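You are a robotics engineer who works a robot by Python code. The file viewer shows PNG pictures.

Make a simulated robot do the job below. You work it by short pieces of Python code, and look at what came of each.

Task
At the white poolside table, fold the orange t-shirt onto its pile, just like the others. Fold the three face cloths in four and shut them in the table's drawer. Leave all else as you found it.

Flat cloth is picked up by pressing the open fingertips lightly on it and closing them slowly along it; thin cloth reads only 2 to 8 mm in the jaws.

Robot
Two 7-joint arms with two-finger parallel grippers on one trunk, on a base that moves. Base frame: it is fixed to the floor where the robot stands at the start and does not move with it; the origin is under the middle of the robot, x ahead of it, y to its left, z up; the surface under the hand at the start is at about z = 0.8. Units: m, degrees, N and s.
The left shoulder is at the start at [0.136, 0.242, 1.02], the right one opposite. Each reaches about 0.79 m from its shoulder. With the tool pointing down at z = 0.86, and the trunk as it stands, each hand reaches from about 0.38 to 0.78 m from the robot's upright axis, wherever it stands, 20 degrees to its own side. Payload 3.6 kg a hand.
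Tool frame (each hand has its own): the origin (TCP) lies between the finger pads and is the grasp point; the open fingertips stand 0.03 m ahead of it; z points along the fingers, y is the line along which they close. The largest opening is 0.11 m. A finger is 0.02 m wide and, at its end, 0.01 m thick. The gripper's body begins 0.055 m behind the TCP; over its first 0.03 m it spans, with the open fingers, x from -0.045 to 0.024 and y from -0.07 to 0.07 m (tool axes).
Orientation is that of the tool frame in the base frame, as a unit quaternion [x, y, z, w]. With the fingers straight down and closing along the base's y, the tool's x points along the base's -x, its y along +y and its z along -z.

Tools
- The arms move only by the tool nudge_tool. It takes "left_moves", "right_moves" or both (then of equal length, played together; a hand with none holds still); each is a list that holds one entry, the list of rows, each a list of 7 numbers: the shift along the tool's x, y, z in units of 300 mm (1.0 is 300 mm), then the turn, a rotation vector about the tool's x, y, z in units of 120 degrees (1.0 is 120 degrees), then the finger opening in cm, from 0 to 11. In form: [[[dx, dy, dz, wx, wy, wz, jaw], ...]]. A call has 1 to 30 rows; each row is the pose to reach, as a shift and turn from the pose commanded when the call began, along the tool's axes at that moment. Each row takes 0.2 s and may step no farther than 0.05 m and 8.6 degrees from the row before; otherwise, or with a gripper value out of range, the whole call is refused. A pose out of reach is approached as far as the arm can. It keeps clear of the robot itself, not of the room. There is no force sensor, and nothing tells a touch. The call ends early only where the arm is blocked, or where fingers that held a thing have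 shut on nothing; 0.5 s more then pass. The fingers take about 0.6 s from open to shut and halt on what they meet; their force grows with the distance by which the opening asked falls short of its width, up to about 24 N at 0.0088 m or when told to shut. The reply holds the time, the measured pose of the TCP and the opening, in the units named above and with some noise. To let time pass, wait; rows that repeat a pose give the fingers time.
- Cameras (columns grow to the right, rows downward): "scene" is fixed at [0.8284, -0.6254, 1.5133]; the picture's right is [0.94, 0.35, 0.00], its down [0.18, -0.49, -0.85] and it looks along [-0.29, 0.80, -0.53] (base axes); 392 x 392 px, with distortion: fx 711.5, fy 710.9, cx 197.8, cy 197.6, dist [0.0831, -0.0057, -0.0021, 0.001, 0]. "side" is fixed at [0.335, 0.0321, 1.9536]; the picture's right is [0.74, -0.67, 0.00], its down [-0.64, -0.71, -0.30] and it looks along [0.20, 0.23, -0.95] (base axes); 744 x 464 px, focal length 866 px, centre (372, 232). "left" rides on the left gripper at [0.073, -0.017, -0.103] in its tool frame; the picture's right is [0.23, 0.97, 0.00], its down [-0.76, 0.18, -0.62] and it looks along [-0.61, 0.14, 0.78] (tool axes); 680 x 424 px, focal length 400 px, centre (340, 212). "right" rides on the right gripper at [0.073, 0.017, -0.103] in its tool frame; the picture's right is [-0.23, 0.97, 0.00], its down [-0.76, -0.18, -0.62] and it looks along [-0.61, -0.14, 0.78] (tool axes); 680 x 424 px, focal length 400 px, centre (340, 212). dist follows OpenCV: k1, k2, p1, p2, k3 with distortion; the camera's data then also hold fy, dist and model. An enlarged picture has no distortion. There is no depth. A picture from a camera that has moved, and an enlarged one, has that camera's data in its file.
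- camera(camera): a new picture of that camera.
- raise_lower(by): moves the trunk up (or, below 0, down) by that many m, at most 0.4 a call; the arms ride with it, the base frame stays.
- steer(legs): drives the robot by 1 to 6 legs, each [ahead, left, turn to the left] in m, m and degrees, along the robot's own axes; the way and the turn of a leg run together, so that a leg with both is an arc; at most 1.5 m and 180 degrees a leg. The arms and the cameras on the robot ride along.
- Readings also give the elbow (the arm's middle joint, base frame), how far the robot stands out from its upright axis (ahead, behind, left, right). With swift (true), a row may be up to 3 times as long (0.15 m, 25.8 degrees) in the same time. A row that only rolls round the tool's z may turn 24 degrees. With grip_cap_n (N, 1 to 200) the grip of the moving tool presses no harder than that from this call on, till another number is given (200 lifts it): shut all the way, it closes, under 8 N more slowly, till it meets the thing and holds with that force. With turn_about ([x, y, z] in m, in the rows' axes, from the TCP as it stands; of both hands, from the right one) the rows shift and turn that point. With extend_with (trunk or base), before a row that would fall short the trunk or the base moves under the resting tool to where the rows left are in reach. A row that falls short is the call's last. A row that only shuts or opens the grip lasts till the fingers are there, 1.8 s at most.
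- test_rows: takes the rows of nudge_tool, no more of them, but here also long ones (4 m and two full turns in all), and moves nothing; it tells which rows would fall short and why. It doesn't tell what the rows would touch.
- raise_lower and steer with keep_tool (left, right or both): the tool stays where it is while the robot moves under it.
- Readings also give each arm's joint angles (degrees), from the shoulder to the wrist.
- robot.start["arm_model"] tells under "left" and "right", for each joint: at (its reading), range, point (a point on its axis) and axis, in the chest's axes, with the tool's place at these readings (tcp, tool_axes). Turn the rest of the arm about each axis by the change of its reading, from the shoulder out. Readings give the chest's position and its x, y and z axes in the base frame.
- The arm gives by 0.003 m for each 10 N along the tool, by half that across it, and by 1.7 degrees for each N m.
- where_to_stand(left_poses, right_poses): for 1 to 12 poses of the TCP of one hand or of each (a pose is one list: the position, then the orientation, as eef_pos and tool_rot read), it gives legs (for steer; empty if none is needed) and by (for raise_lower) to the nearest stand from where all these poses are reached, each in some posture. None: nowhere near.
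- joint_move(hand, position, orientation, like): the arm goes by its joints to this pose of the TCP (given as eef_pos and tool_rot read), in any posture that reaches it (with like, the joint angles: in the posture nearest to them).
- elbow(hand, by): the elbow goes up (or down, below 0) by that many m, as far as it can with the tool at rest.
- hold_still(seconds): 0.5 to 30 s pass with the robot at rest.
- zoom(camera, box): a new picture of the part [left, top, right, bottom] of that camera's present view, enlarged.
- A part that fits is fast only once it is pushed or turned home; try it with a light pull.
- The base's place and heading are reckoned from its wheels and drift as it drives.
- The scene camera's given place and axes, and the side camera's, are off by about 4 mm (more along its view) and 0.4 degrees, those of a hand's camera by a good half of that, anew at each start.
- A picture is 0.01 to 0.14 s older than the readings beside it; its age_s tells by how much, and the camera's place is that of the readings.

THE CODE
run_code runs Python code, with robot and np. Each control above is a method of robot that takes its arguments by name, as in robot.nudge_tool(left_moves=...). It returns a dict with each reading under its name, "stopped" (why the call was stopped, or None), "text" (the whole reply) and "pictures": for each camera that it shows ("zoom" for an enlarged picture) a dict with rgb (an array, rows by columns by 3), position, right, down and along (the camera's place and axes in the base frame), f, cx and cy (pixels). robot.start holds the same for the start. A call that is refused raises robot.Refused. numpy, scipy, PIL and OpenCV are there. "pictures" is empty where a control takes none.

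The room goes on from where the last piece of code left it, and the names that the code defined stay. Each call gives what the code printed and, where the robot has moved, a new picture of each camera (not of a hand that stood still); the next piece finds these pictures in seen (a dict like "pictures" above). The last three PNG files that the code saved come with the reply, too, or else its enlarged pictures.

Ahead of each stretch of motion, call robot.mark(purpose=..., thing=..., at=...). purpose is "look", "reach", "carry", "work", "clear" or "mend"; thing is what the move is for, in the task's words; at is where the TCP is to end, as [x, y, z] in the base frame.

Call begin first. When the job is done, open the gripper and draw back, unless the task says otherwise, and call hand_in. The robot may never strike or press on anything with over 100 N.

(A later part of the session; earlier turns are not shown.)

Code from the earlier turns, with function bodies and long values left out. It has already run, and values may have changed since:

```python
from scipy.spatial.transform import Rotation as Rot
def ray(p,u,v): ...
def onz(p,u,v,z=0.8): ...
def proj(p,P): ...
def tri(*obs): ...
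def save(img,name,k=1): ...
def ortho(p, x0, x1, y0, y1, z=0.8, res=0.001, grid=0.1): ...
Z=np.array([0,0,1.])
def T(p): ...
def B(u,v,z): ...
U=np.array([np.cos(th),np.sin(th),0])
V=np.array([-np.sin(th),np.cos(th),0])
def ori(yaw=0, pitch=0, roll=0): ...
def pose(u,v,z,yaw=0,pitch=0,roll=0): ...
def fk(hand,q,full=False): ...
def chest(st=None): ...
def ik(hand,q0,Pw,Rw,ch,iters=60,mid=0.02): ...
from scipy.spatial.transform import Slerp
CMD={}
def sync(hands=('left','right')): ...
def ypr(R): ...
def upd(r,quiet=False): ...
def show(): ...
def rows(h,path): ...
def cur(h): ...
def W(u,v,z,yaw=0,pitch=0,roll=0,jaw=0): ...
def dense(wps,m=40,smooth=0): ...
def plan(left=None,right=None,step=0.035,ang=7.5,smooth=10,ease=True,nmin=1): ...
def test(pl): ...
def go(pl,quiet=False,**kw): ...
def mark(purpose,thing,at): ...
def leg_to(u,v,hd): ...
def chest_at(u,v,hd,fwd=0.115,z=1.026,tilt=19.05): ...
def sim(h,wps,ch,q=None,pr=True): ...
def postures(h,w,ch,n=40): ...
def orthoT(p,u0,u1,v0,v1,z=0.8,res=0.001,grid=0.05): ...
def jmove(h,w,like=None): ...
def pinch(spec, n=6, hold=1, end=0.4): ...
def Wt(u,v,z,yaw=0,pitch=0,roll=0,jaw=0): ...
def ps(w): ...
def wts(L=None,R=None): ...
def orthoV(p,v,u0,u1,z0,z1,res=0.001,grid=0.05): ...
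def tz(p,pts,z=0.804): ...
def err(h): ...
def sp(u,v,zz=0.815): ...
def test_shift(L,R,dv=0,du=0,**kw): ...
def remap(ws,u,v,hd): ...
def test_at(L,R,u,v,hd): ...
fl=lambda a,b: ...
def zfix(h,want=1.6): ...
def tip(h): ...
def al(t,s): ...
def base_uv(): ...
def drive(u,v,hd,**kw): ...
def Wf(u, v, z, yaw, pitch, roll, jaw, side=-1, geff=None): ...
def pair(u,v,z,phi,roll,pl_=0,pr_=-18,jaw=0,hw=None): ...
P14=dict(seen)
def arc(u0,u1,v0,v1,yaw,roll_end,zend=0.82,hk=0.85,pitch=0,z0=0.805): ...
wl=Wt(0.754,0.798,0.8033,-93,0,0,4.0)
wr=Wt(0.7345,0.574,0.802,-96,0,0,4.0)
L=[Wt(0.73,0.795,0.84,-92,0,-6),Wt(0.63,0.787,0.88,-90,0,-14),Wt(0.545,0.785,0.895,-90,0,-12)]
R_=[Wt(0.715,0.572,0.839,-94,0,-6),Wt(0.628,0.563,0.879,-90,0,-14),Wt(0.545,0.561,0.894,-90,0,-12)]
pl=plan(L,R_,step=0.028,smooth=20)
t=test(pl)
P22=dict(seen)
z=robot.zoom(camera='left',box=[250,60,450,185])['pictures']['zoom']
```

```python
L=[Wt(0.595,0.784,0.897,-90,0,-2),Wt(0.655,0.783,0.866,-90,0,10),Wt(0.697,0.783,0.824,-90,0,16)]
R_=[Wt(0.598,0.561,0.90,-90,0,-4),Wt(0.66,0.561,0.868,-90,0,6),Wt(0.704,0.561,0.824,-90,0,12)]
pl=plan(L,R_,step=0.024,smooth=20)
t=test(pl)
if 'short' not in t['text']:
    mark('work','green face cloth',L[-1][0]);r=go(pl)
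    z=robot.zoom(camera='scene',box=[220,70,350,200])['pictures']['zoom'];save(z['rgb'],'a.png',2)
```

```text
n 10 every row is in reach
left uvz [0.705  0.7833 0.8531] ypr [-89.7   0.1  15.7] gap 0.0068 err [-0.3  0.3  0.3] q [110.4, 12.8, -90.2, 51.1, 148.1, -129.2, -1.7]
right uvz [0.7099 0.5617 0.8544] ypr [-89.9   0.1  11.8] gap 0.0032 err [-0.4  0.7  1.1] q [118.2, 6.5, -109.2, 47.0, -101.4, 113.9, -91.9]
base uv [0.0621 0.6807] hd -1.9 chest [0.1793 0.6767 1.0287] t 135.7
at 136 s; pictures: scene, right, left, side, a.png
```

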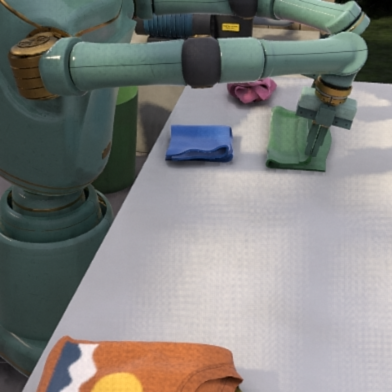

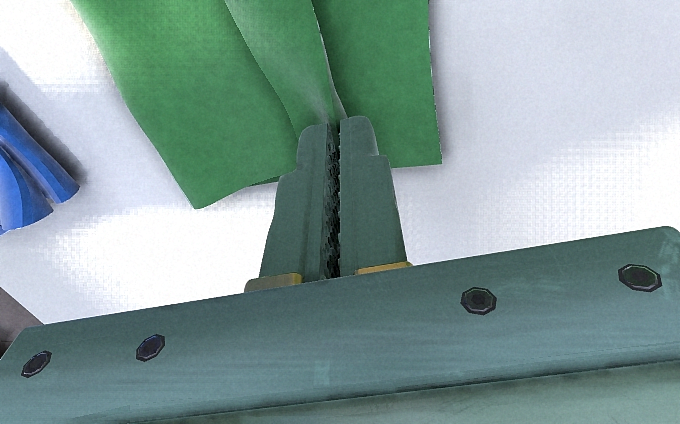

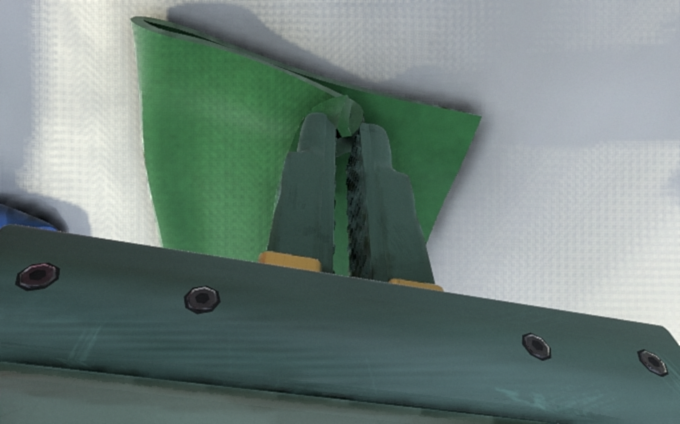

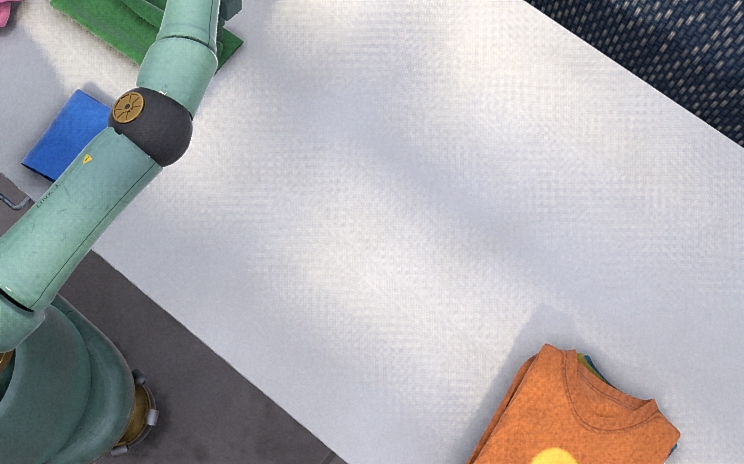

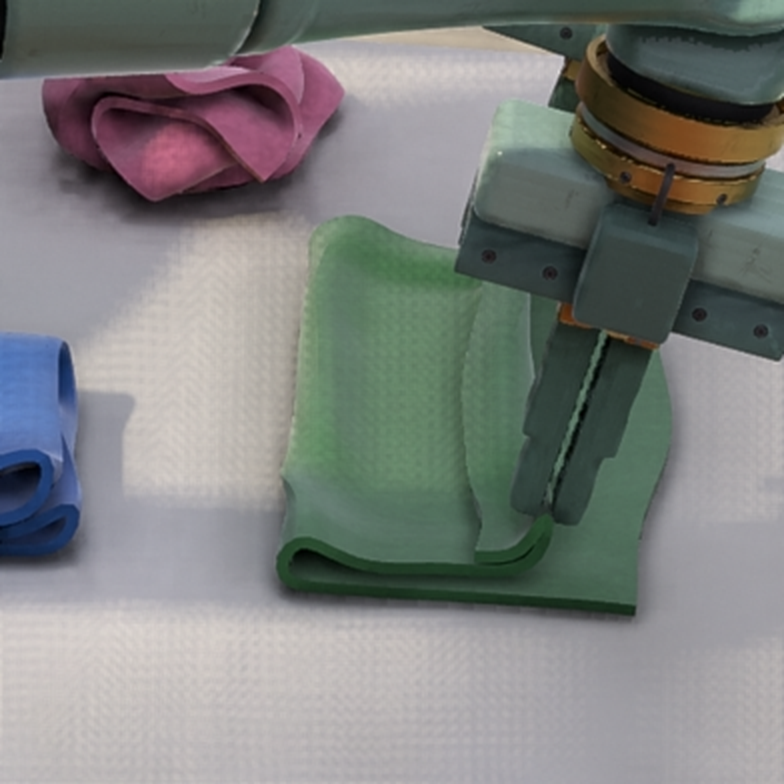

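```python
P23=dict(seen)
print('L');tz(P23['left'],[(131,19)],0.813);tz(P23['left'],[(481,116)],0.806)
print('R');tz(P23['right'],[(194,208)],0.813);tz(P23['right'],[(441,163)],0.806)
L=[Wt(0.709,0.783,0.829,-90,0,12,3),Wt(0.742,0.783,0.836,-90,0,0,3.5),Wt(0.745,0.785,0.885,-95,0,-3,4)]
R_=[Wt(0.715,0.561,0.829,-90,0,8,3),Wt(0.745,0.561,0.836,-90,0,-3,3.5),Wt(0.745,0.555,0.885,-95,0,-5,4)]
pl=plan(L,R_,step=0.02)
t=test(pl)
if 'short' not in t['text']:
    mark('clear','green face cloth',L[-1][0]);r=go(pl)
```

```text
L
(131, 19) [0.6018 0.7988 0.813 ]
(481, 116) [0.7416 0.8046 0.806 ]
R
(194, 208) [0.6149 0.5281 0.813 ]
(441, 163) [0.7393 0.5389 0.806 ]
n 6 every row is in reach
left uvz [0.7429 0.7856 0.915 ] ypr [-94.7   0.4  -2.8] gap 0.0403 err [-0.5  0.5  0. ] q [114.8, 16.7, -84.1, 59.8, 130.3, -119.9, -8.6]
right uvz [0.742  0.555  0.9153] ypr [-94.8  -0.2  -5. ] gap 0.0389 err [-0.4 -0.3  0.4] q [124.8, 11.9, -105.1, 57.0, -106.2, 103.0, -76.3]
base uv [0.0621 0.6807] hd -1.9 chest [0.1796 0.6769 1.0286] t 137.5
at 138 s; pictures: scene, right, left, side
```

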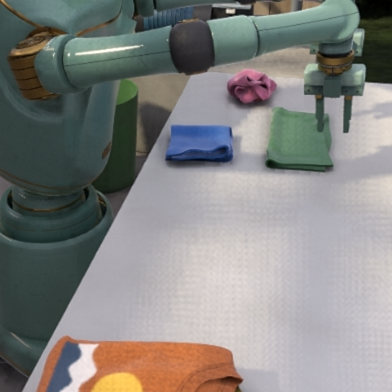

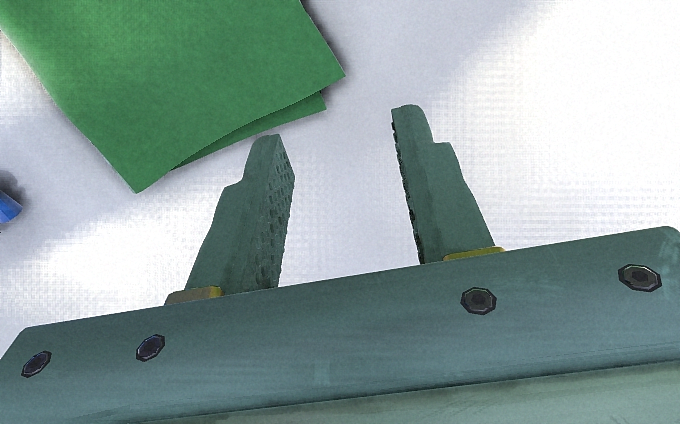

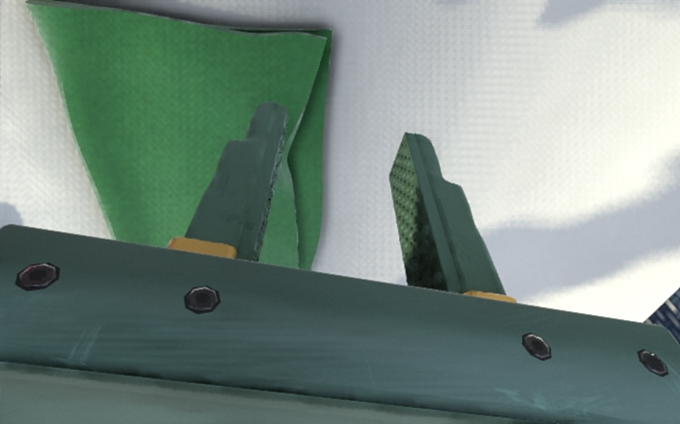

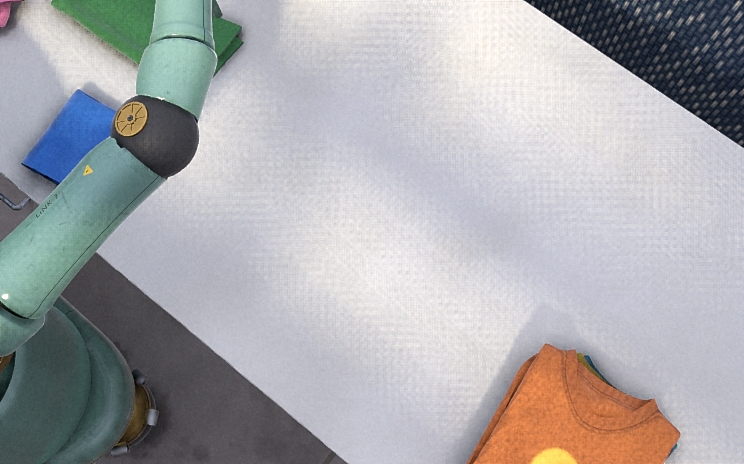

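```python
P24=dict(seen)
a=orthoT(P24['left'],0.56,0.8,0.5,0.85,0.811,0.0005,0.02);b=orthoT(P24['right'],0.56,0.8,0.5,0.85,0.811,0.0005,0.02)
save(np.hstack([a,b]),'a.png')
z=robot.zoom(camera='scene',box=[245,85,345,185])['pictures']['zoom'];save(z['rgb'],'b.png',2)
z=robot.zoom(camera='left',box=[150,20,500,280])['pictures']['zoom'];save(z['rgb'],'c.png',1.3)
```

```text
at 138 s; pictures: a.png, b.png, c.png
```

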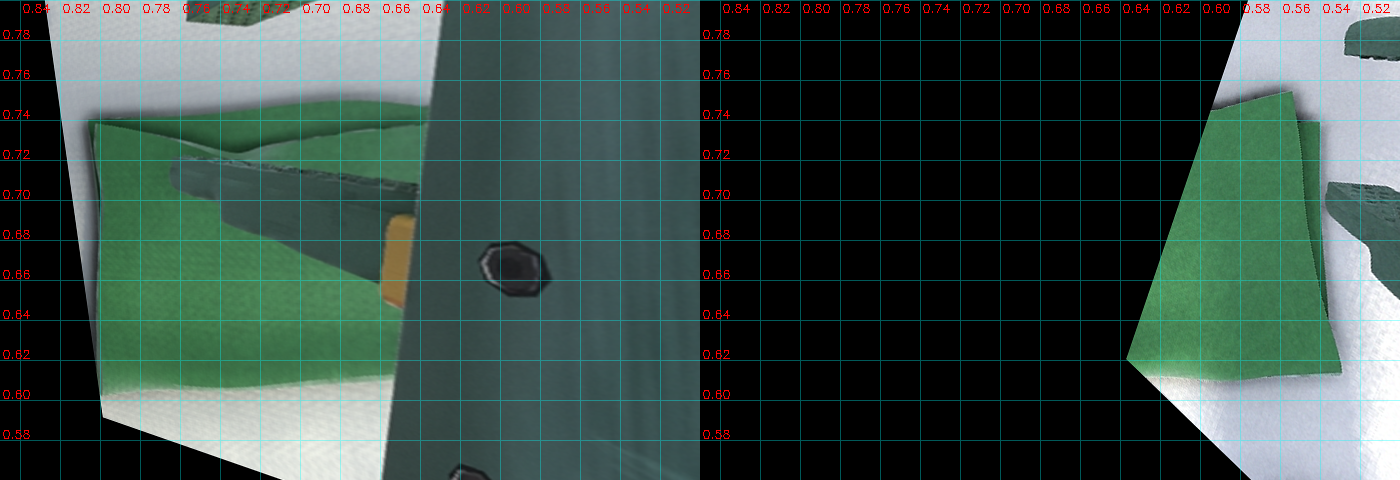

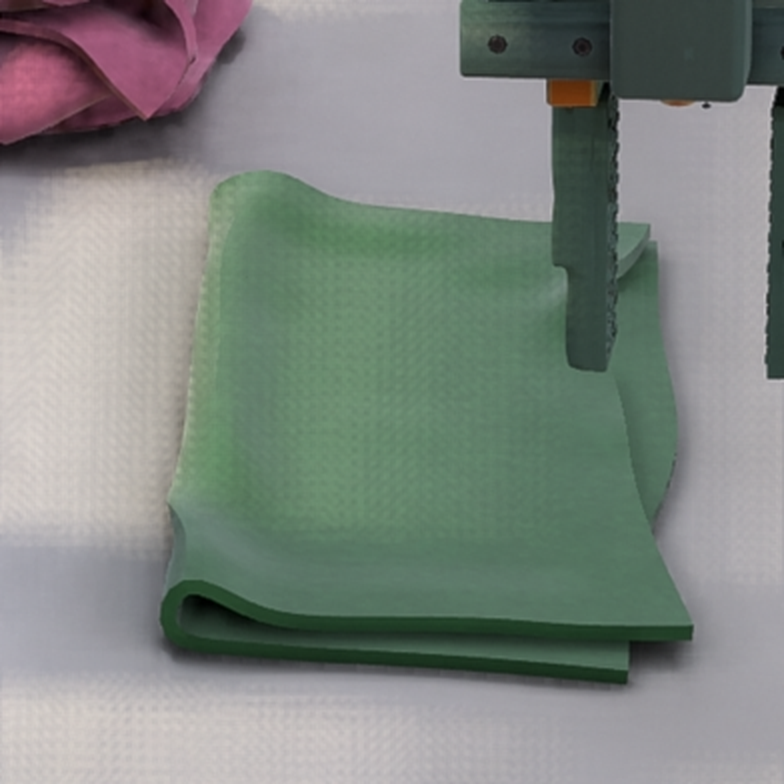

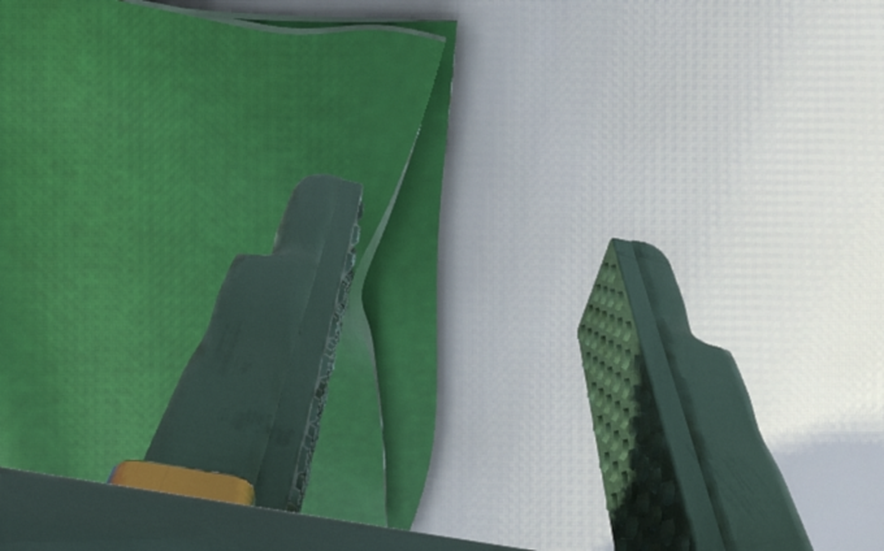

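```python
C=np.array([0.682,0.584])
R_=[Wt(0.70,0.555,0.87,-150,-12,4,5),Wf(C[0],C[1],0.836,-180,-18,7,5,side=-1)]
L=[Wt(0.62,0.87,0.94,-92,0,0,4),Wt(0.53,0.92,0.95,-90,0,0,4)]
pl=plan(L,R_,smooth=20,ang=8.2)
t=test(pl)
Rf=[Wf(C[0],C[1],0.81,-180,-18,17,0,side=-1,geff=1.4),Wt(0.68,0.67,0.89,-180,-18,0),Wt(0.678,0.773,0.838,-180,-18,-18)]
r=robot.test_rows(right_moves=rows('right',R_+Rf),left_moves=rows('left',L+[L[-1]]*3));print(r['text'])
if 'short' not in t['text'] and 'short' not in r['text']:
    mark('reach','green face cloth',R_[-1][0]);r=go(pl)
```

```text
n 12 every row is in reach
right hand would fall short: row 5 (row 5: joint 2 at its end (1 is at the shoulder); short by 0.01 m and 1.0 degrees; no clear posture reaches the last pose from here; it does with the base 0.1 m ahead and 0.0 to the left; it does with the tool turned by [14.0, 2.0, 5.0] degrees about the base axes; with extend_with the robot looks for a place from which the rows are in reach)
at 138 s; pictures: scene, side
```

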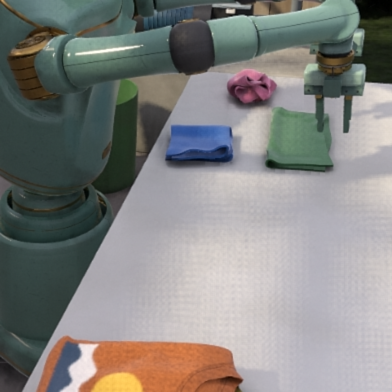

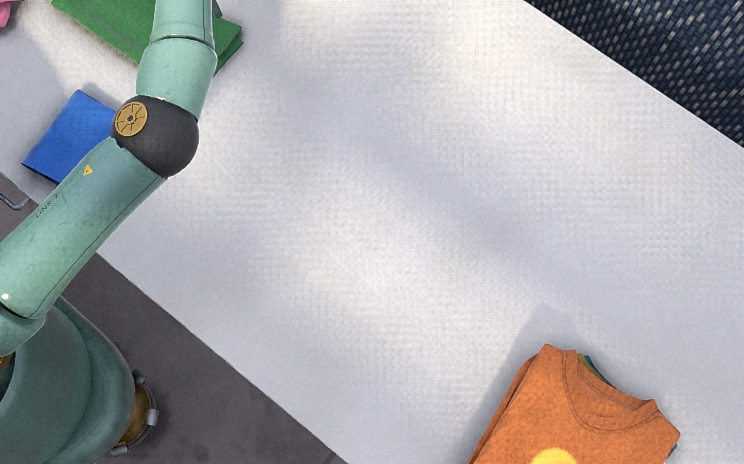

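```python
Rf=[Wf(C[0],C[1],0.81,-180,-18,17,0,side=-1,geff=1.4),Wt(0.68,0.67,0.89,-180,-18,0),Wt(0.678,0.773,0.838,-180,-18,-12),Wt(0.678,0.81,0.84,-180,-18,0)]
r=robot.test_rows(right_moves=rows('right',R_+Rf),left_moves=rows('left',L+[L[-1]]*4));print(r['text'])
if 'short' not in r['text']:
    mark('reach','green face cloth',R_[-1][0]);r=go(pl)
```

```text
every row is in reach
left uvz [0.5291 0.9203 0.9796] ypr [-90.   -0.1  -0.1] gap 0.0403 err [-0.9  0.3 -0.4] q [134.8, 58.5, -91.7, 119.2, 156.4, -126.0, 19.1]
right uvz [0.6731 0.5551 0.8625] ypr [-179.8  -18.     7.3] gap 0.0479 err [-0.6 -0.4  1.1] q [112.2, 32.1, -91.0, 98.4, -127.0, 90.5, 37.8]
base uv [0.0621 0.6807] hd -1.9 chest [0.1792 0.6768 1.029 ] t 140.4
at 140 s; pictures: scene, right, left, side
```

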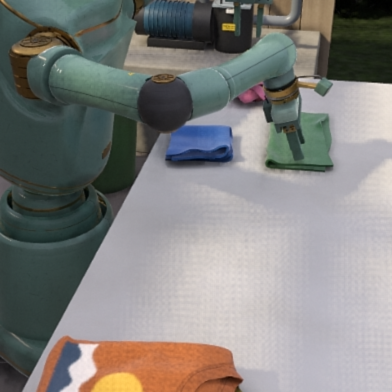

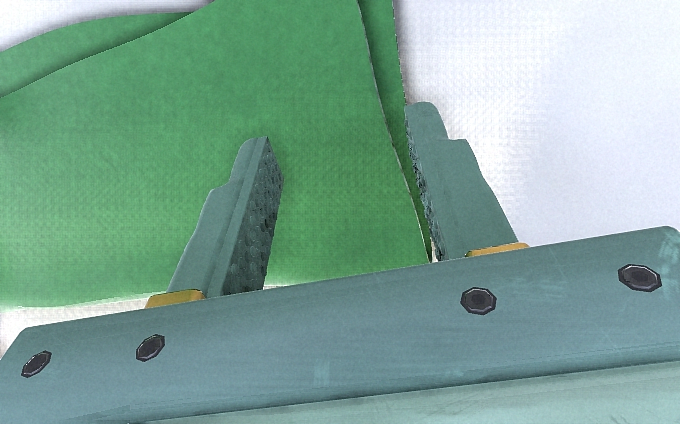

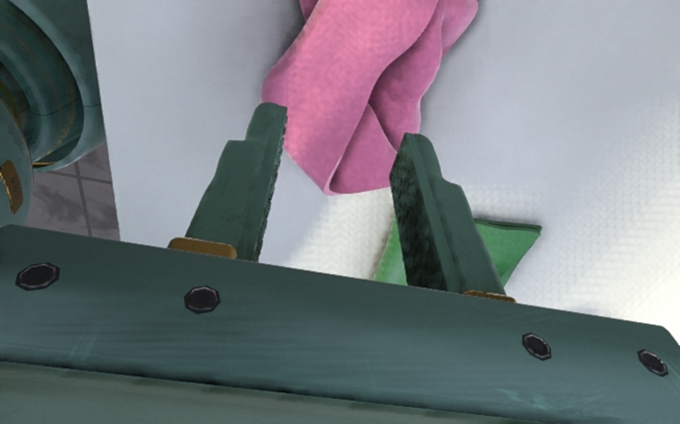

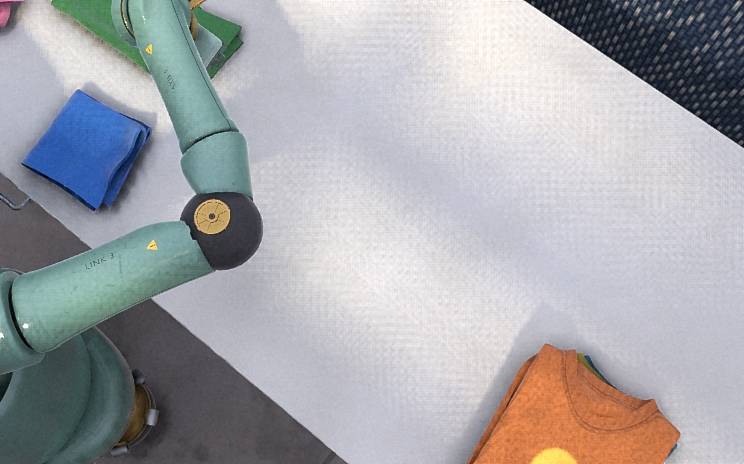

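```python
P25=dict(seen)
tz(P25['right'],[(392,0),(405,100)],0.806);tz(P25['right'],[(358,0),(377,100),(400,165),(429,258)],0.81)
tz(P25['left'],[(541,227)],0.808)
```

```text
(392, 0) [0.7311 0.535  0.806 ]
(405, 100) [0.6934 0.5345 0.806 ]
(358, 0) [0.7332 0.5474 0.81  ]
(377, 100) [0.6956 0.5455 0.81  ]
(400, 165) [0.6671 0.5396 0.81  ]
(429, 258) [0.6209 0.5318 0.81  ]
(541, 227) [0.743  0.8042 0.808 ]
at 140 s; pictures: none, as the robot has not moved
```

```python
C=np.array([0.682,0.579])
wr=Wf(C[0],C[1],0.8082,-180,-18,7,5,side=-1)
r=go(plan(None,[wr],step=0.012))
if err('right')>0.6:
    zc_=0.8082+(err('right')-2.2)/1000
    seq=[(4.3,8),(3.6,10),(2.9,12),(2.2,14),(1.3,16),(0,16.5)]
    pl={'right':[Wf(C[0],C[1],zc_,-180,-18,ro,j,side=-1,geff=max(j,1.4)) for j,ro in seq]}
    mark('work','green face cloth',pl['right'][-1][0]);r=go(pl)
```

```text
left uvz [0.529  0.9204 0.9799] ypr [-90.   -0.1  -0.1] gap 0.0403 err [-1.   0.4 -0.1] q [134.7, 58.4, -91.7, 119.1, 156.4, -126.0, 19.1]
right uvz [0.6735 0.5516 0.8365] ypr [-179.8  -18.1    7.4] gap 0.0482 err [-0.2  1.1  2.9] q [109.2, 32.8, -91.8, 98.7, -128.8, 87.8, 38.9]
base uv [0.0621 0.6807] hd -1.9 chest [0.1785 0.677  1.0292] t 141.4
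left uvz [0.5285 0.92   0.9792] ypr [-90.   -0.1  -0.1] gap 0.0403 err [-1.5  0.  -0.8] q [134.7, 58.4, -91.7, 119.3, 156.4, -125.9, 19.2]
right uvz [0.6735 0.5639 0.8364] ypr [179.9 -18.1  16.4] gap 0.0086 err [-0.2  0.1  2.1] q [104.6, 35.1, -86.6, 99.1, -124.5, 81.1, 37.5]
base uv [0.0621 0.6807] hd -1.9 chest [0.1789 0.677  1.0289] t 142.8
at 143 s; pictures: scene, right, side
```

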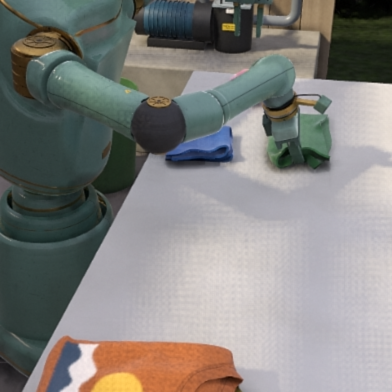

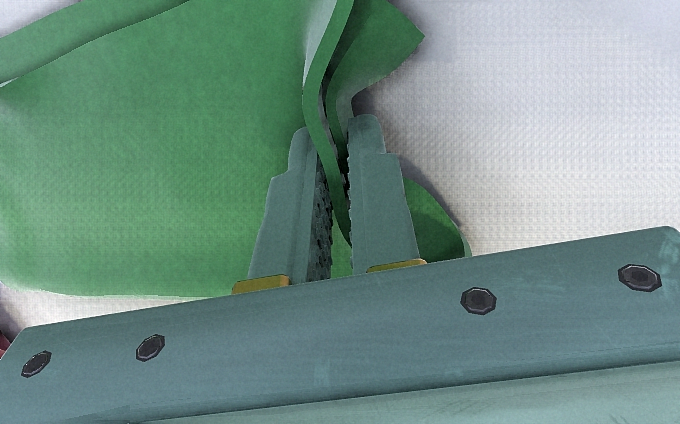

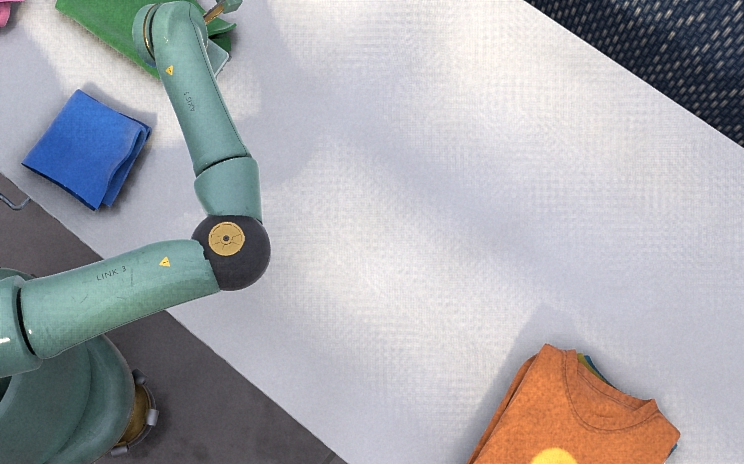

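```python
pl_=robot.camera(camera='left')['pictures']['left']
g=pl_['rgb'].astype(int);m=(g[...,1]>g[...,0]+25)&(g[...,1]>g[...,2]+12);m[:,:490]=0;m[:200]=0;m[290:]=0
ys,xs=np.nonzero(m);i=np.argmax(xs-0.3*ys);print(xs[i],ys[i]);cl=T(onz(pl_,xs[i],ys[i],0.808));print(cl)
ve=cl[1]-0.002
R_=[Wt(0.682,0.603,0.852,-180,-18,12),Wt(0.681,0.668,0.895,-180,-18,2),Wt(0.679,0.735,0.872,-180,-18,-8),Wt(0.678,ve-0.031,0.838,-180,-18,-12)]
pl=plan(None,R_,step=0.024,smooth=20)
t=test(pl)
if 'short' not in t['text'] and 0.785<ve<0.81:
    mark('work','green face cloth',R_[-1][0]);r=go(pl)
```

```text
535 238
[0.7436 0.7908 0.808 ]
n 12 every row is in reach
left uvz [0.5288 0.9201 0.9792] ypr [-90.   -0.1  -0.1] gap 0.0403 err [-1.2  0.1 -0.8] q [134.8, 58.4, -91.7, 119.3, 156.4, -125.9, 19.2]
right uvz [0.6682 0.764  0.867 ] ypr [-179.8  -18.1  -11.8] gap 0.0076 err [-0.8 -0.   1.1] q [119.4, -17.5, -102.6, 55.1, -127.6, 106.8, 37.9]
base uv [0.0621 0.6807] hd -1.9 chest [0.1791 0.677  1.0289] t 145.8
at 146 s; pictures: scene, right, side
```

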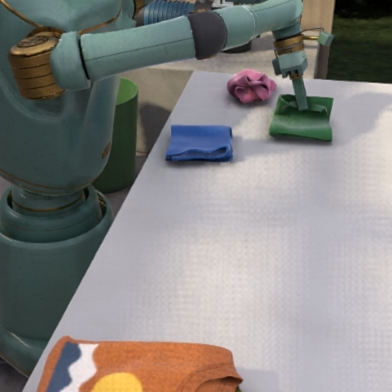

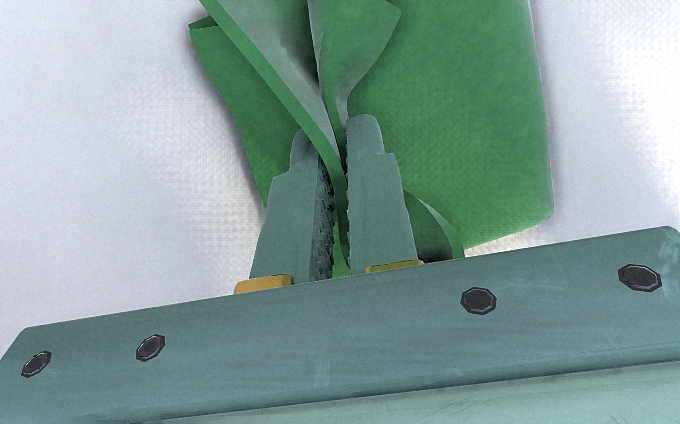

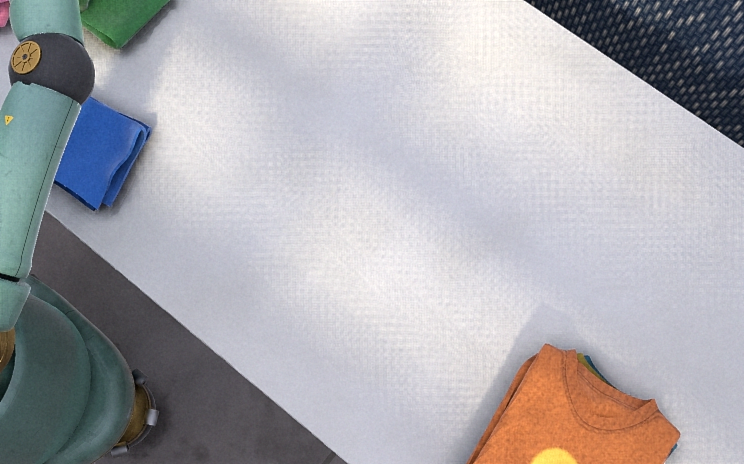

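```python
P26=dict(seen)
tz(P26['right'],[(189,26),(235,125),(265,205)],0.807);tz(P26['right'],[(528,0),(543,100),(553,212)],0.817)
```

```text
(189, 26) [0.7366 0.8002 0.807 ]
(235, 125) [0.6949 0.7967 0.807 ]
(265, 205) [0.6566 0.7966 0.807 ]
(528, 0) [0.7088 0.6659 0.817 ]
(543, 100) [0.6673 0.6641 0.817 ]
(553, 212) [0.6129 0.6651 0.817 ]
at 146 s; pictures: none, as the robot has not moved
```

```python
R_=[Wt(0.678,0.771,0.839,-180,-18,-9,4),Wt(0.678,0.80,0.842,-180,-18,1,4),Wt(0.665,0.795,0.89,-175,-18,3,4),Wt(0.60,0.70,0.93,-150,-10,0,4)]
pl=plan(None,R_,step=0.026)
t=test(pl)
if 'short' not in t['text']:
    mark('clear','green face cloth',R_[-1][0]);r=go(pl)
    z=robot.zoom(camera='scene',box=[215,45,345,175])['pictures']['zoom'];save(z['rgb'],'a.png',2)
```

```text
n 10 every row is in reach
left uvz [0.5287 0.9201 0.9792] ypr [-90.  -0.  -0.] gap 0.0403 err [-1.3  0.1 -0.8] q [134.7, 58.4, -91.7, 119.3, 156.4, -125.9, 19.2]
right uvz [0.5942 0.6976 0.9604] ypr [-149.9  -10.3   -0.2] gap 0.0403 err [-1.3  0.2  0.9] q [127.0, 9.2, -89.2, 90.1, -113.1, 105.2, 16.3]
base uv [0.0621 0.6807] hd -1.9 chest [0.179 0.677 1.029] t 148.5
at 149 s; pictures: scene, right, side, a.png
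```

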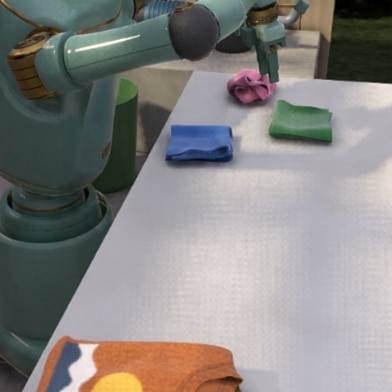

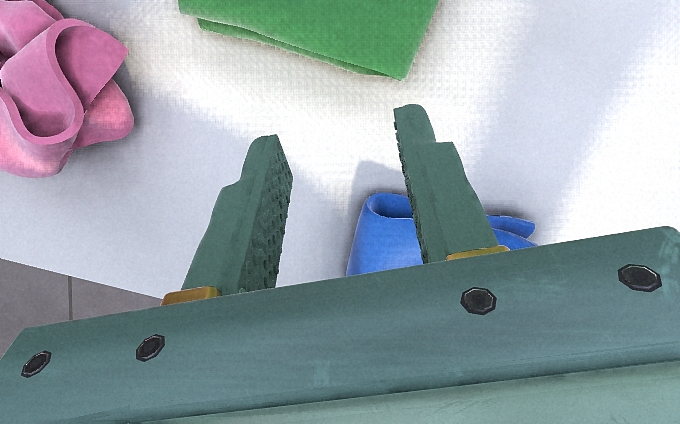

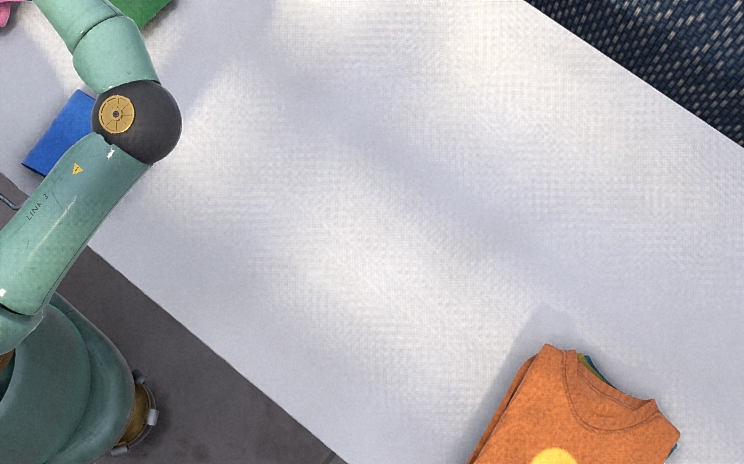

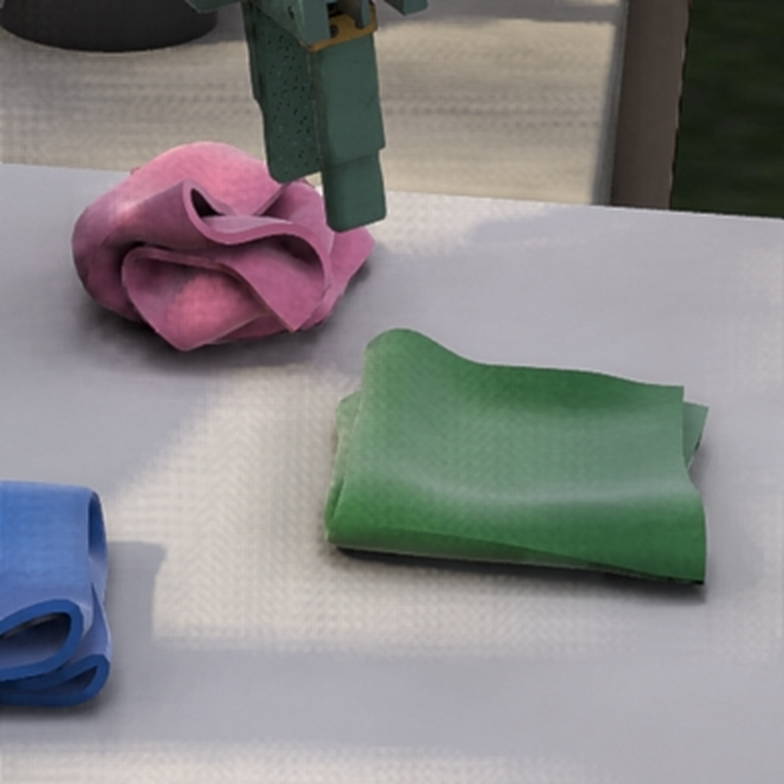

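```python
P27=dict(seen)
k1=robot.zoom(camera='scene',box=[218,52,286,120])['pictures']['zoom'];save(k1['rgb'],'a.png',2)
k2=robot.zoom(camera='right',box=[0,0,300,187])['pictures']['zoom'];save(k2['rgb'],'b.png',1.5)
k3=robot.zoom(camera='left',box=[200,0,540,212])['pictures']['zoom'];save(k3['rgb'],'c.png',1.5)
```

```text
at 149 s; pictures: a.png, b.png, c.png
```

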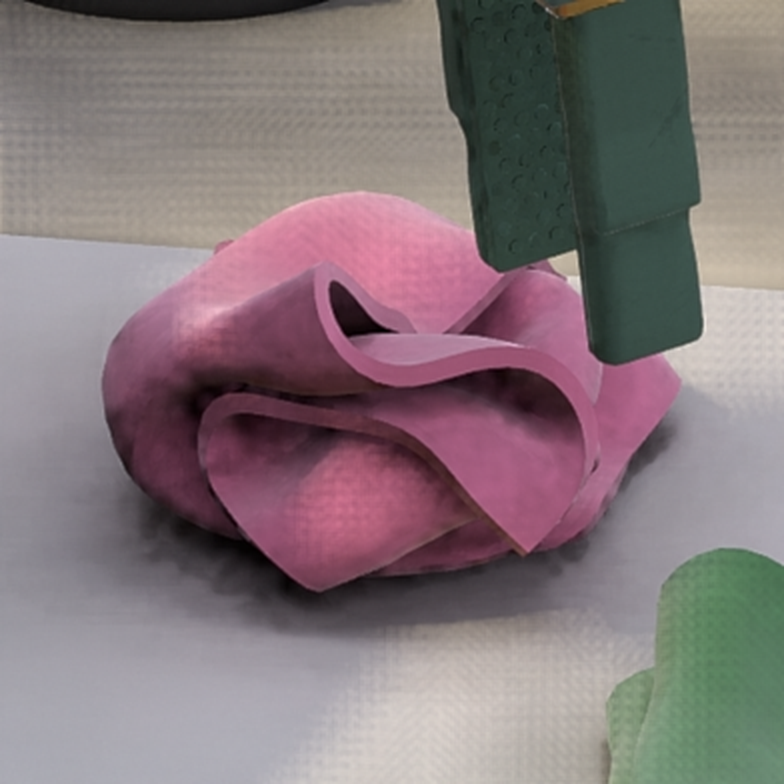

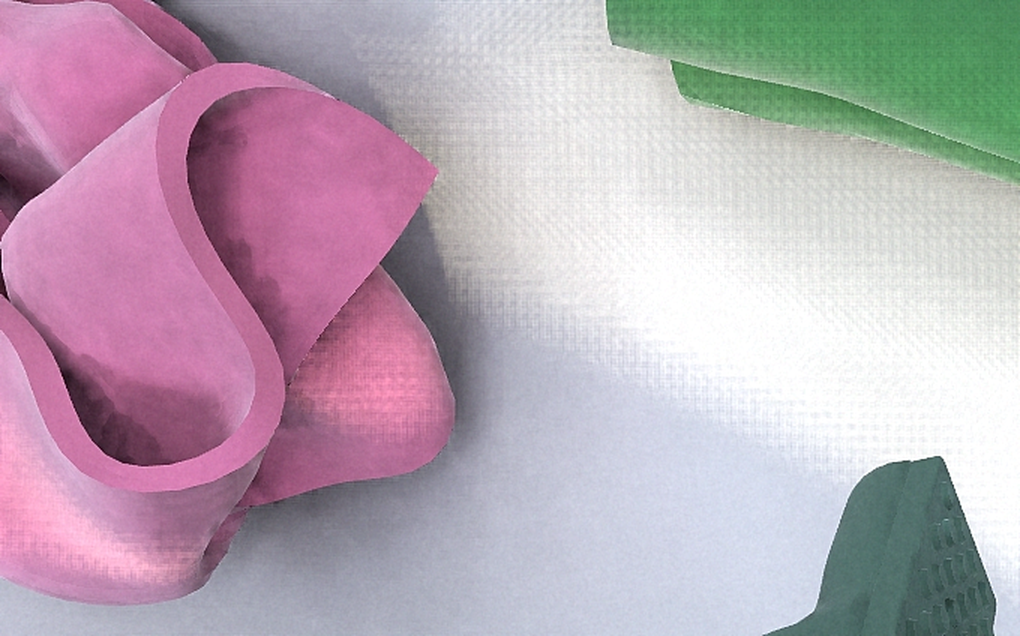

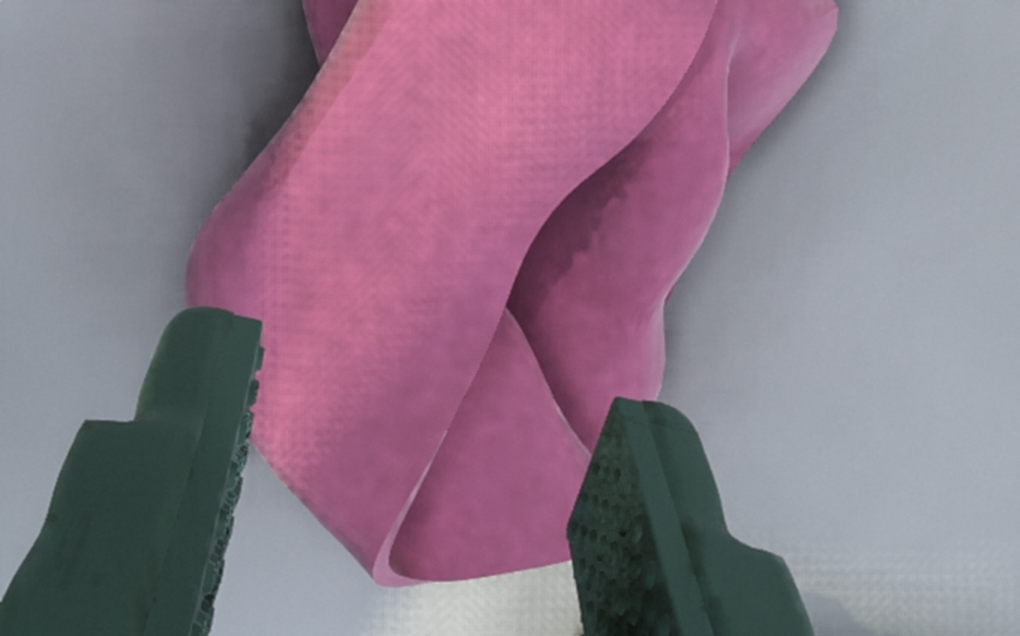

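```python
def t2(o1,o2):
    X,e=tri(o1,o2);return T(X),np.round(e,4)
print('corner',*t2((k1,525/2,555/2),(k2,438/1.5,172/1.5)))
print('lobe',*t2((k1,320/2,590/2),(k2,450/1.5,432/1.5)))
print('S top R-L',*t2((k2,150/1.5,482/1.5),(k3,385/1.5,578/1.5)))
print('S top scene-R',*t2((k1,325/2,268/2),(k2,130/1.5,478/1.5)))
print('S top scene-L',*t2((k1,325/2,268/2),(k3,385/1.5,578/1.5)))
print('wall',*t2((k1,585/2,410/2),(k2,215/1.5,75/1.5)))
print('far lobe',*t2((k1,680/2,380/2),(k3,836/1.5,10/1.5)))
ks=robot.zoom(camera='side',box=[0,0,96,60])['pictures']['zoom'];save(ks['rgb'],'a.png')
print('blue corner scene vs side',T(onz(P27['scene'],166,160,0.805)),T(onz(P25['side'],95,210,0.805)))
```

```text
corner [0.5741 0.8396 0.8072] [0.0025 0.0025]
lobe [0.5262 0.8369 0.7992] [0.0034 0.0034]
S top R-L [0.537  0.8466 0.8777] [0.0011 0.0011]
S top scene-R [0.5247 0.8625 0.8591] [0.0001 0.0001]
S top scene-L [0.5332 0.8402 0.8688] [0.0059 0.0059]
wall [0.5835 0.8663 0.8292] [0.0033 0.0033]
far lobe [0.6007 0.9582 0.8031] [0.0078 0.0078]
blue corner scene vs side [0.4065 0.5078 0.805 ] [0.4037 0.5302 0.805 ]
at 149 s; pictures: a.png
```

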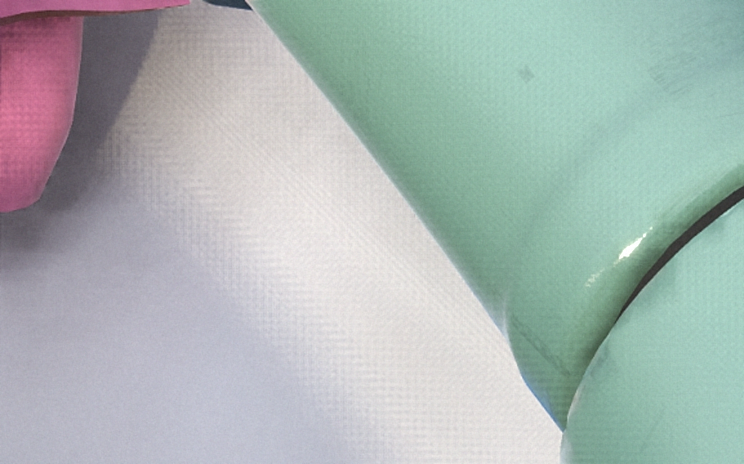

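```python
from scipy.optimize import least_squares
corr=[(P14['scene'],(161.5,160.5),B(0.399,0.524,0.804)),(P14['scene'],(291,170),B(0.668,0.526,0.805)),(P14['scene'],(298,115.5),B(0.668,0.792,0.806)),(P14['scene'],(184.5,107.5),B(0.397,0.79,0.806)),(P14['scene'],(310,165.5),B(0.707,0.555,0.805)),(P14['scene'],(324,113),B(0.7285,0.821,0.806))]
def fix(p,w):
    q=dict(p);R=Rot.from_rotvec(w)
    for k in('right','down','along'): q[k]=R.apply(p[k])
    return q
res=lambda w:np.r_[np.concatenate([proj(fix(p,w),X)[0]-np.array(uv) for p,uv,X in corr]),w*50]
sol=least_squares(res,np.zeros(3));WS=sol.x;print(np.degrees(WS),np.round(res(WS),1))
k1c=fix(k1,WS)
print('corner',*t2((k1c,525/2,555/2),(k2,438/1.5,172/1.5)))
print('lobe',*t2((k1c,320/2,590/2),(k2,450/1.5,432/1.5)))
print('S top scene-R',*t2((k1c,325/2,268/2),(k2,130/1.5,478/1.5)))
print('S top scene-L',*t2((k1c,325/2,268/2),(k3,385/1.5,578/1.5)))
print('wall',*t2((k1c,585/2,410/2),(k2,215/1.5,75/1.5)))
print('far lobe',*t2((k1c,680/2,380/2),(k3,836/1.5,10/1.5)))
# edge curves by matching the two traced outlines
def curve(pa,A,pb,Bp):
    A=np.array(A,float);Bp=np.array(Bp,float)
    t=np.linspace(0,len(Bp)-1,200);Bd=np.c_[np.interp(t,range(len(Bp)),Bp[:,0]),np.interp(t,range(len(Bp)),Bp[:,1])]
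    for a in A:
        best=min((tri((pa,*a),(pb,*b)) for b in Bd),key=lambda x:x[1][0]);print(a,T(best[0]),round(best[1][0],4))
print('upper edge');curve(k1c,np.array([(555,520),(585,470),(585,410),(530,355),(450,368),(390,378),(335,340)])/2,k2,np.array([(438,172),(340,100),(280,78),(215,75),(172,140),(200,250),(265,360),(260,430),(200,470),(130,478)])/1.5)
print('lower edge');curve(k1c,np.array([(490,520),(450,475),(410,435),(370,420)])/2,k2,np.array([(438,172),(380,265),(320,335),(285,385)])/1.5)
```

```text
[ 0.2231  0.3064 -0.4398] [-0.8  0.1 -1.   0.6  0.4  0.   0.2  0.3  0.1 -0.1  1.  -0.8  0.2  0.3
 -0.4]
corner [0.5812 0.8322 0.8214] [0.0005 0.0005]
lobe [0.5349 0.8295 0.8139] [0.0052 0.0052]
S top scene-R [0.535  0.8508 0.8748] [0.001 0.001]
S top scene-L [0.5372 0.846  0.8761] [0.0009 0.0009]
wall [0.5908 0.8559 0.8444] [0. 0.]
far lobe [0.6048 0.96   0.8103] [0.0015 0.0015]
upper edge
[277.5 260. ] [0.5866 0.8439 0.8244] 0.0
[292.5 235. ] [0.5911 0.8528 0.8324] 0.0005
[292.5 205. ] [0.5935 0.8207 0.8591] 0.0
[265.  177.5] [0.5788 0.8538 0.8567] 0.0001
[225. 184.] [0.5627 0.8511 0.8537] 0.0001
[195. 189.] [0.551  0.8433 0.8538] 0.0001
[167.5 170. ] [0.5393 0.8415 0.8622] 0.0001
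lower edge
[245. 260.] [0.574  0.8331 0.8281] 0.0
[225.  237.5] [0.5651 0.8345 0.8369] 0.0
[205.  217.5] [0.5561 0.8383 0.8436] 0.0
[185. 210.] [0.5472 0.843  0.8443] 0.0
at 149 s; pictures: none, as the robot has not moved
```

```python
def Bv(x): return x[0]*U+x[1]*V+x[2]*Z
def frame(zv,yv):
    zv=np.array(zv,float);zv/=np.linalg.norm(zv);yv=np.array(yv,float);yv-=zv*(yv@zv);yv/=np.linalg.norm(yv)
    return Rot.from_matrix(np.c_[Bv(np.cross(yv,zv)),Bv(yv),Bv(zv)])
def WR(F,R,jaw,side=0,geff=None):
    g=(jaw if geff is None else geff)/200
    return (Bv(np.array(F,float))-R.apply([0,side*g,0.03]),R,jaw)
el=np.radians(40);az=np.radians(15)
zv=np.array([np.sin(az)*np.cos(el),np.cos(az)*np.cos(el),-np.sin(el)])
Rg=frame(zv,[0.5,0.42,0.755]);print(ypr(Rg),[T(Rg.apply(e)) for e in np.eye(3)])
F=np.array([0.574,0.848,0.8135]);hz=np.array([np.sin(az),np.cos(az),0])
pre=WR(F-0.04*hz+[0,0,0.018],Rg,3,-1);gr=WR(F,Rg,3,-1)
ch=chest()
sim('right',[pre,gr,Wt(0.57,0.80,0.95,-75,-25,-10),Wt(0.55,0.7,1.15,-90,-10,-35)],ch)
r=robot.test_rows(right_moves=rows('right',[pre,gr]));print(r['text'])
```

```text
[-29.6188 -16.7404 -47.8376] [array([-0.8325,  0.4733,  0.288 ]), array([0.5173, 0.478 , 0.7098]), array([ 0.1983,  0.7399, -0.6428])]
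  right [0.5655 0.7943 0.8614] q [ 112.   15. -101.  107. -120.   37.  -50.] err 0.0000 elbow [0.5  0.37 1.04]
  right [0.5758 0.833  0.8434] q [ 107.    8.  -99.   98. -121.   39.  -53.] err 0.0000 elbow [0.5  0.41 1.01]
  right [0.5682 0.7866 0.9768] q [127.   6. -89.  88. -94.  79. -44.] err 0.0000 elbow [0.49 0.42 1.12]
  right [0.5328 0.6957 1.1742] q [ 158.   12.  -86.   95. -107.  105.  -36.] err 0.0000 elbow [0.39 0.39 1.26]
every row is in reach
at 149 s; pictures: scene, side
```

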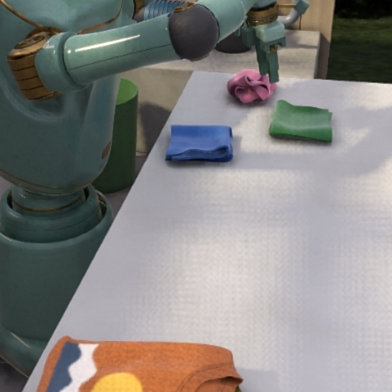

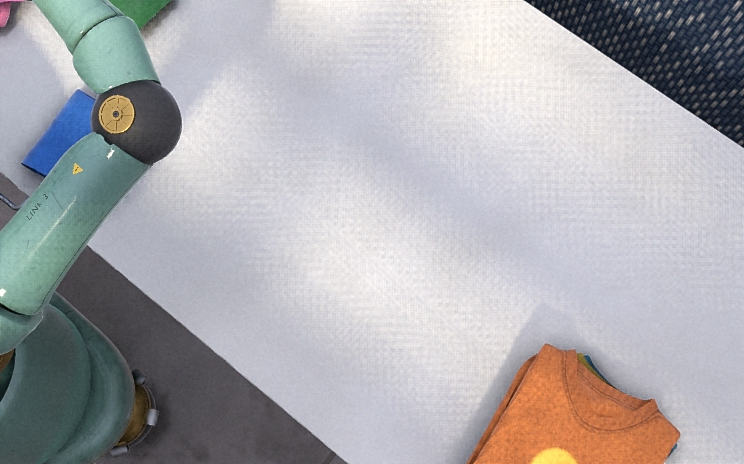

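```python
def hull(w):
    p,R,j=w;g=j/200+0.01
    pts=[[x,y,0.03] for x in(-.01,.01) for y in(-g,g)]+[[x,y,zz] for x in(-.045,.024) for y in(-.065,.065) for zz in(-.055,-.10)]+[[0.095,y,zz] for y in(-.04,.04) for zz in(-.08,-.125)]
    return np.array([T(p+R.apply(q)) for q in pts])
via=(Bv(np.array([0.565,0.755,0.905])),Slerp([0,1],Rot.concatenate([CMD['right'][1],Rg]))(0.8),3)
pl=plan(None,[via,pre],smooth=20,ang=8.2)
for w in pl['right'][-8:]+[gr]:
    H=hull(w);i=4+np.argmin(H[4:,2]);print(np.round(H[:4,2].min(),3),np.round(H[i],3))
t=test(pl)
if 'short' not in t['text']:
    mark('reach','pink face cloth',gr[0]);r=go(pl)
```

```text
0.881 [0.499 0.679 0.918]
0.875 [0.505 0.676 0.908]
0.869 [0.512 0.675 0.897]
0.862 [0.52  0.675 0.887]
0.854 [0.529 0.678 0.875]
0.843 [0.54  0.685 0.861]
0.828 [0.553 0.696 0.845]
0.822 [0.558 0.701 0.838]
0.804 [0.569 0.74  0.82 ]
n 16 every row is in reach
left uvz [0.5288 0.9201 0.9793] ypr [-90.   -0.1  -0.1] gap 0.0403 err [-1.2  0.1 -0.7] q [134.8, 58.4, -91.7, 119.3, 156.4, -125.9, 19.2]
right uvz [0.5647 0.7943 0.8629] ypr [-29.7 -16.8 -47.8] gap 0.0317 err [-0.7 -0.   1.5] q [108.8, 15.6, -96.9, 107.0, -122.1, 41.7, -53.4]
base uv [0.0621 0.6807] hd -1.9 chest [0.179 0.677 1.029] t 152.1
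at 152 s; pictures: scene, right, side
```

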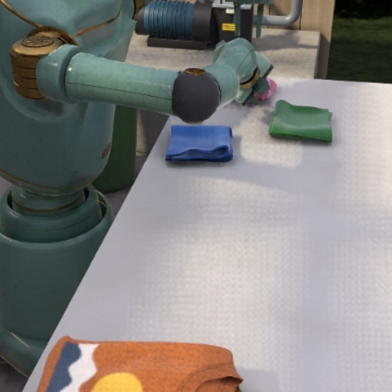

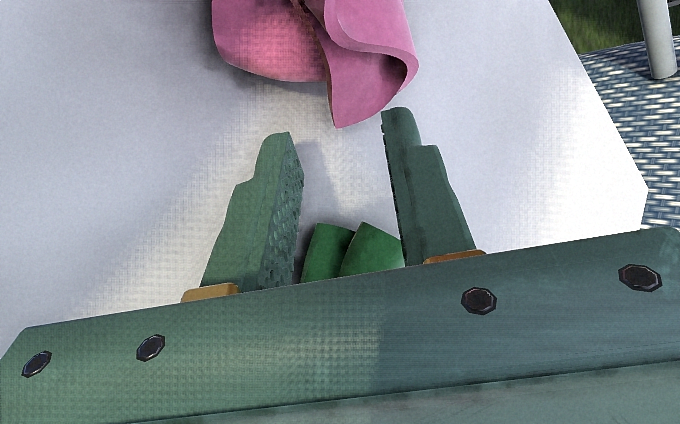

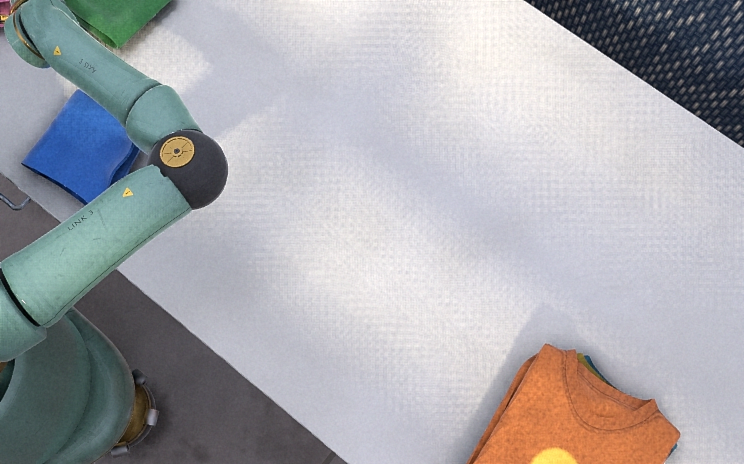

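```python
P28=dict(seen)
k4=robot.zoom(camera='right',box=[200,0,460,162])['pictures']['zoom'];save(k4['rgb'],'a.png',1.4)
X,e=tri((P28['right'],336,128),(k2,438/1.5,172/1.5));print(T(X),e)
print('in grasp frame',gr[1].inv().apply(X-gr[0]))
print('lower edge')
Bp=np.array([(438,172),(380,265),(320,335),(285,385)])/1.5
t=np.linspace(0,3,200);Bd=np.c_[np.interp(t,range(4),Bp[:,0]),np.interp(t,range(4),Bp[:,1])]
for a in((332,100),(331,75),(327,50)):
    best=min((tri((P28['right'],*a),(k2,*b)) for b in Bd),key=lambda x:x[1][0]);print(T(best[0]),round(best[1][0],4),gr[1].inv().apply(best[0]-gr[0]))
Bp=np.array([(438,172),(340,100),(280,78),(215,75),(172,140),(200,250),(265,360)])/1.5
t=np.linspace(0,6,300);Bd=np.c_[np.interp(t,range(7),Bp[:,0]),np.interp(t,range(7),Bp[:,1])]
print('upper edge')
for a in((370,114),(400,92),(413,68),(390,48),(350,44)):
    best=min((tri((P28['right'],*a),(k2,*b)) for b in Bd),key=lambda x:x[1][0]);print(T(best[0]),round(best[1][0],4),gr[1].inv().apply(best[0]-gr[0]))
```

```text
[0.5803 0.8332 0.8203] [0.00039677619560210114, 0.0003967761956023437]
in grasp frame [-0.0103 -0.014   0.0159]
lower edge
[0.5652 0.8353 0.834 ] 0.0 [ 0.0072 -0.0111  0.0056]
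[0.5564 0.8386 0.8417] 0.0 [ 0.0183 -0.0086  0.0015]
[0.5482 0.8415 0.8472] 0.0 [ 0.0282 -0.0075 -0.0016]
upper edge
[0.589  0.8453 0.8283] 0.0 [-0.0095  0.002   0.0215]
[0.5906 0.8555 0.8407] 0.0 [-0.0024  0.0165  0.0214]
[0.5814 0.8569 0.8541] 0.0004 [0.0098 0.0219 0.0119]
[0.577  0.8667 0.8405] 0.001 [0.0142 0.0147 0.027 ]
[0.5779 0.8821 0.8062] 0.0 [ 0.0108 -0.0019  0.0607]
at 152 s; pictures: a.png
```

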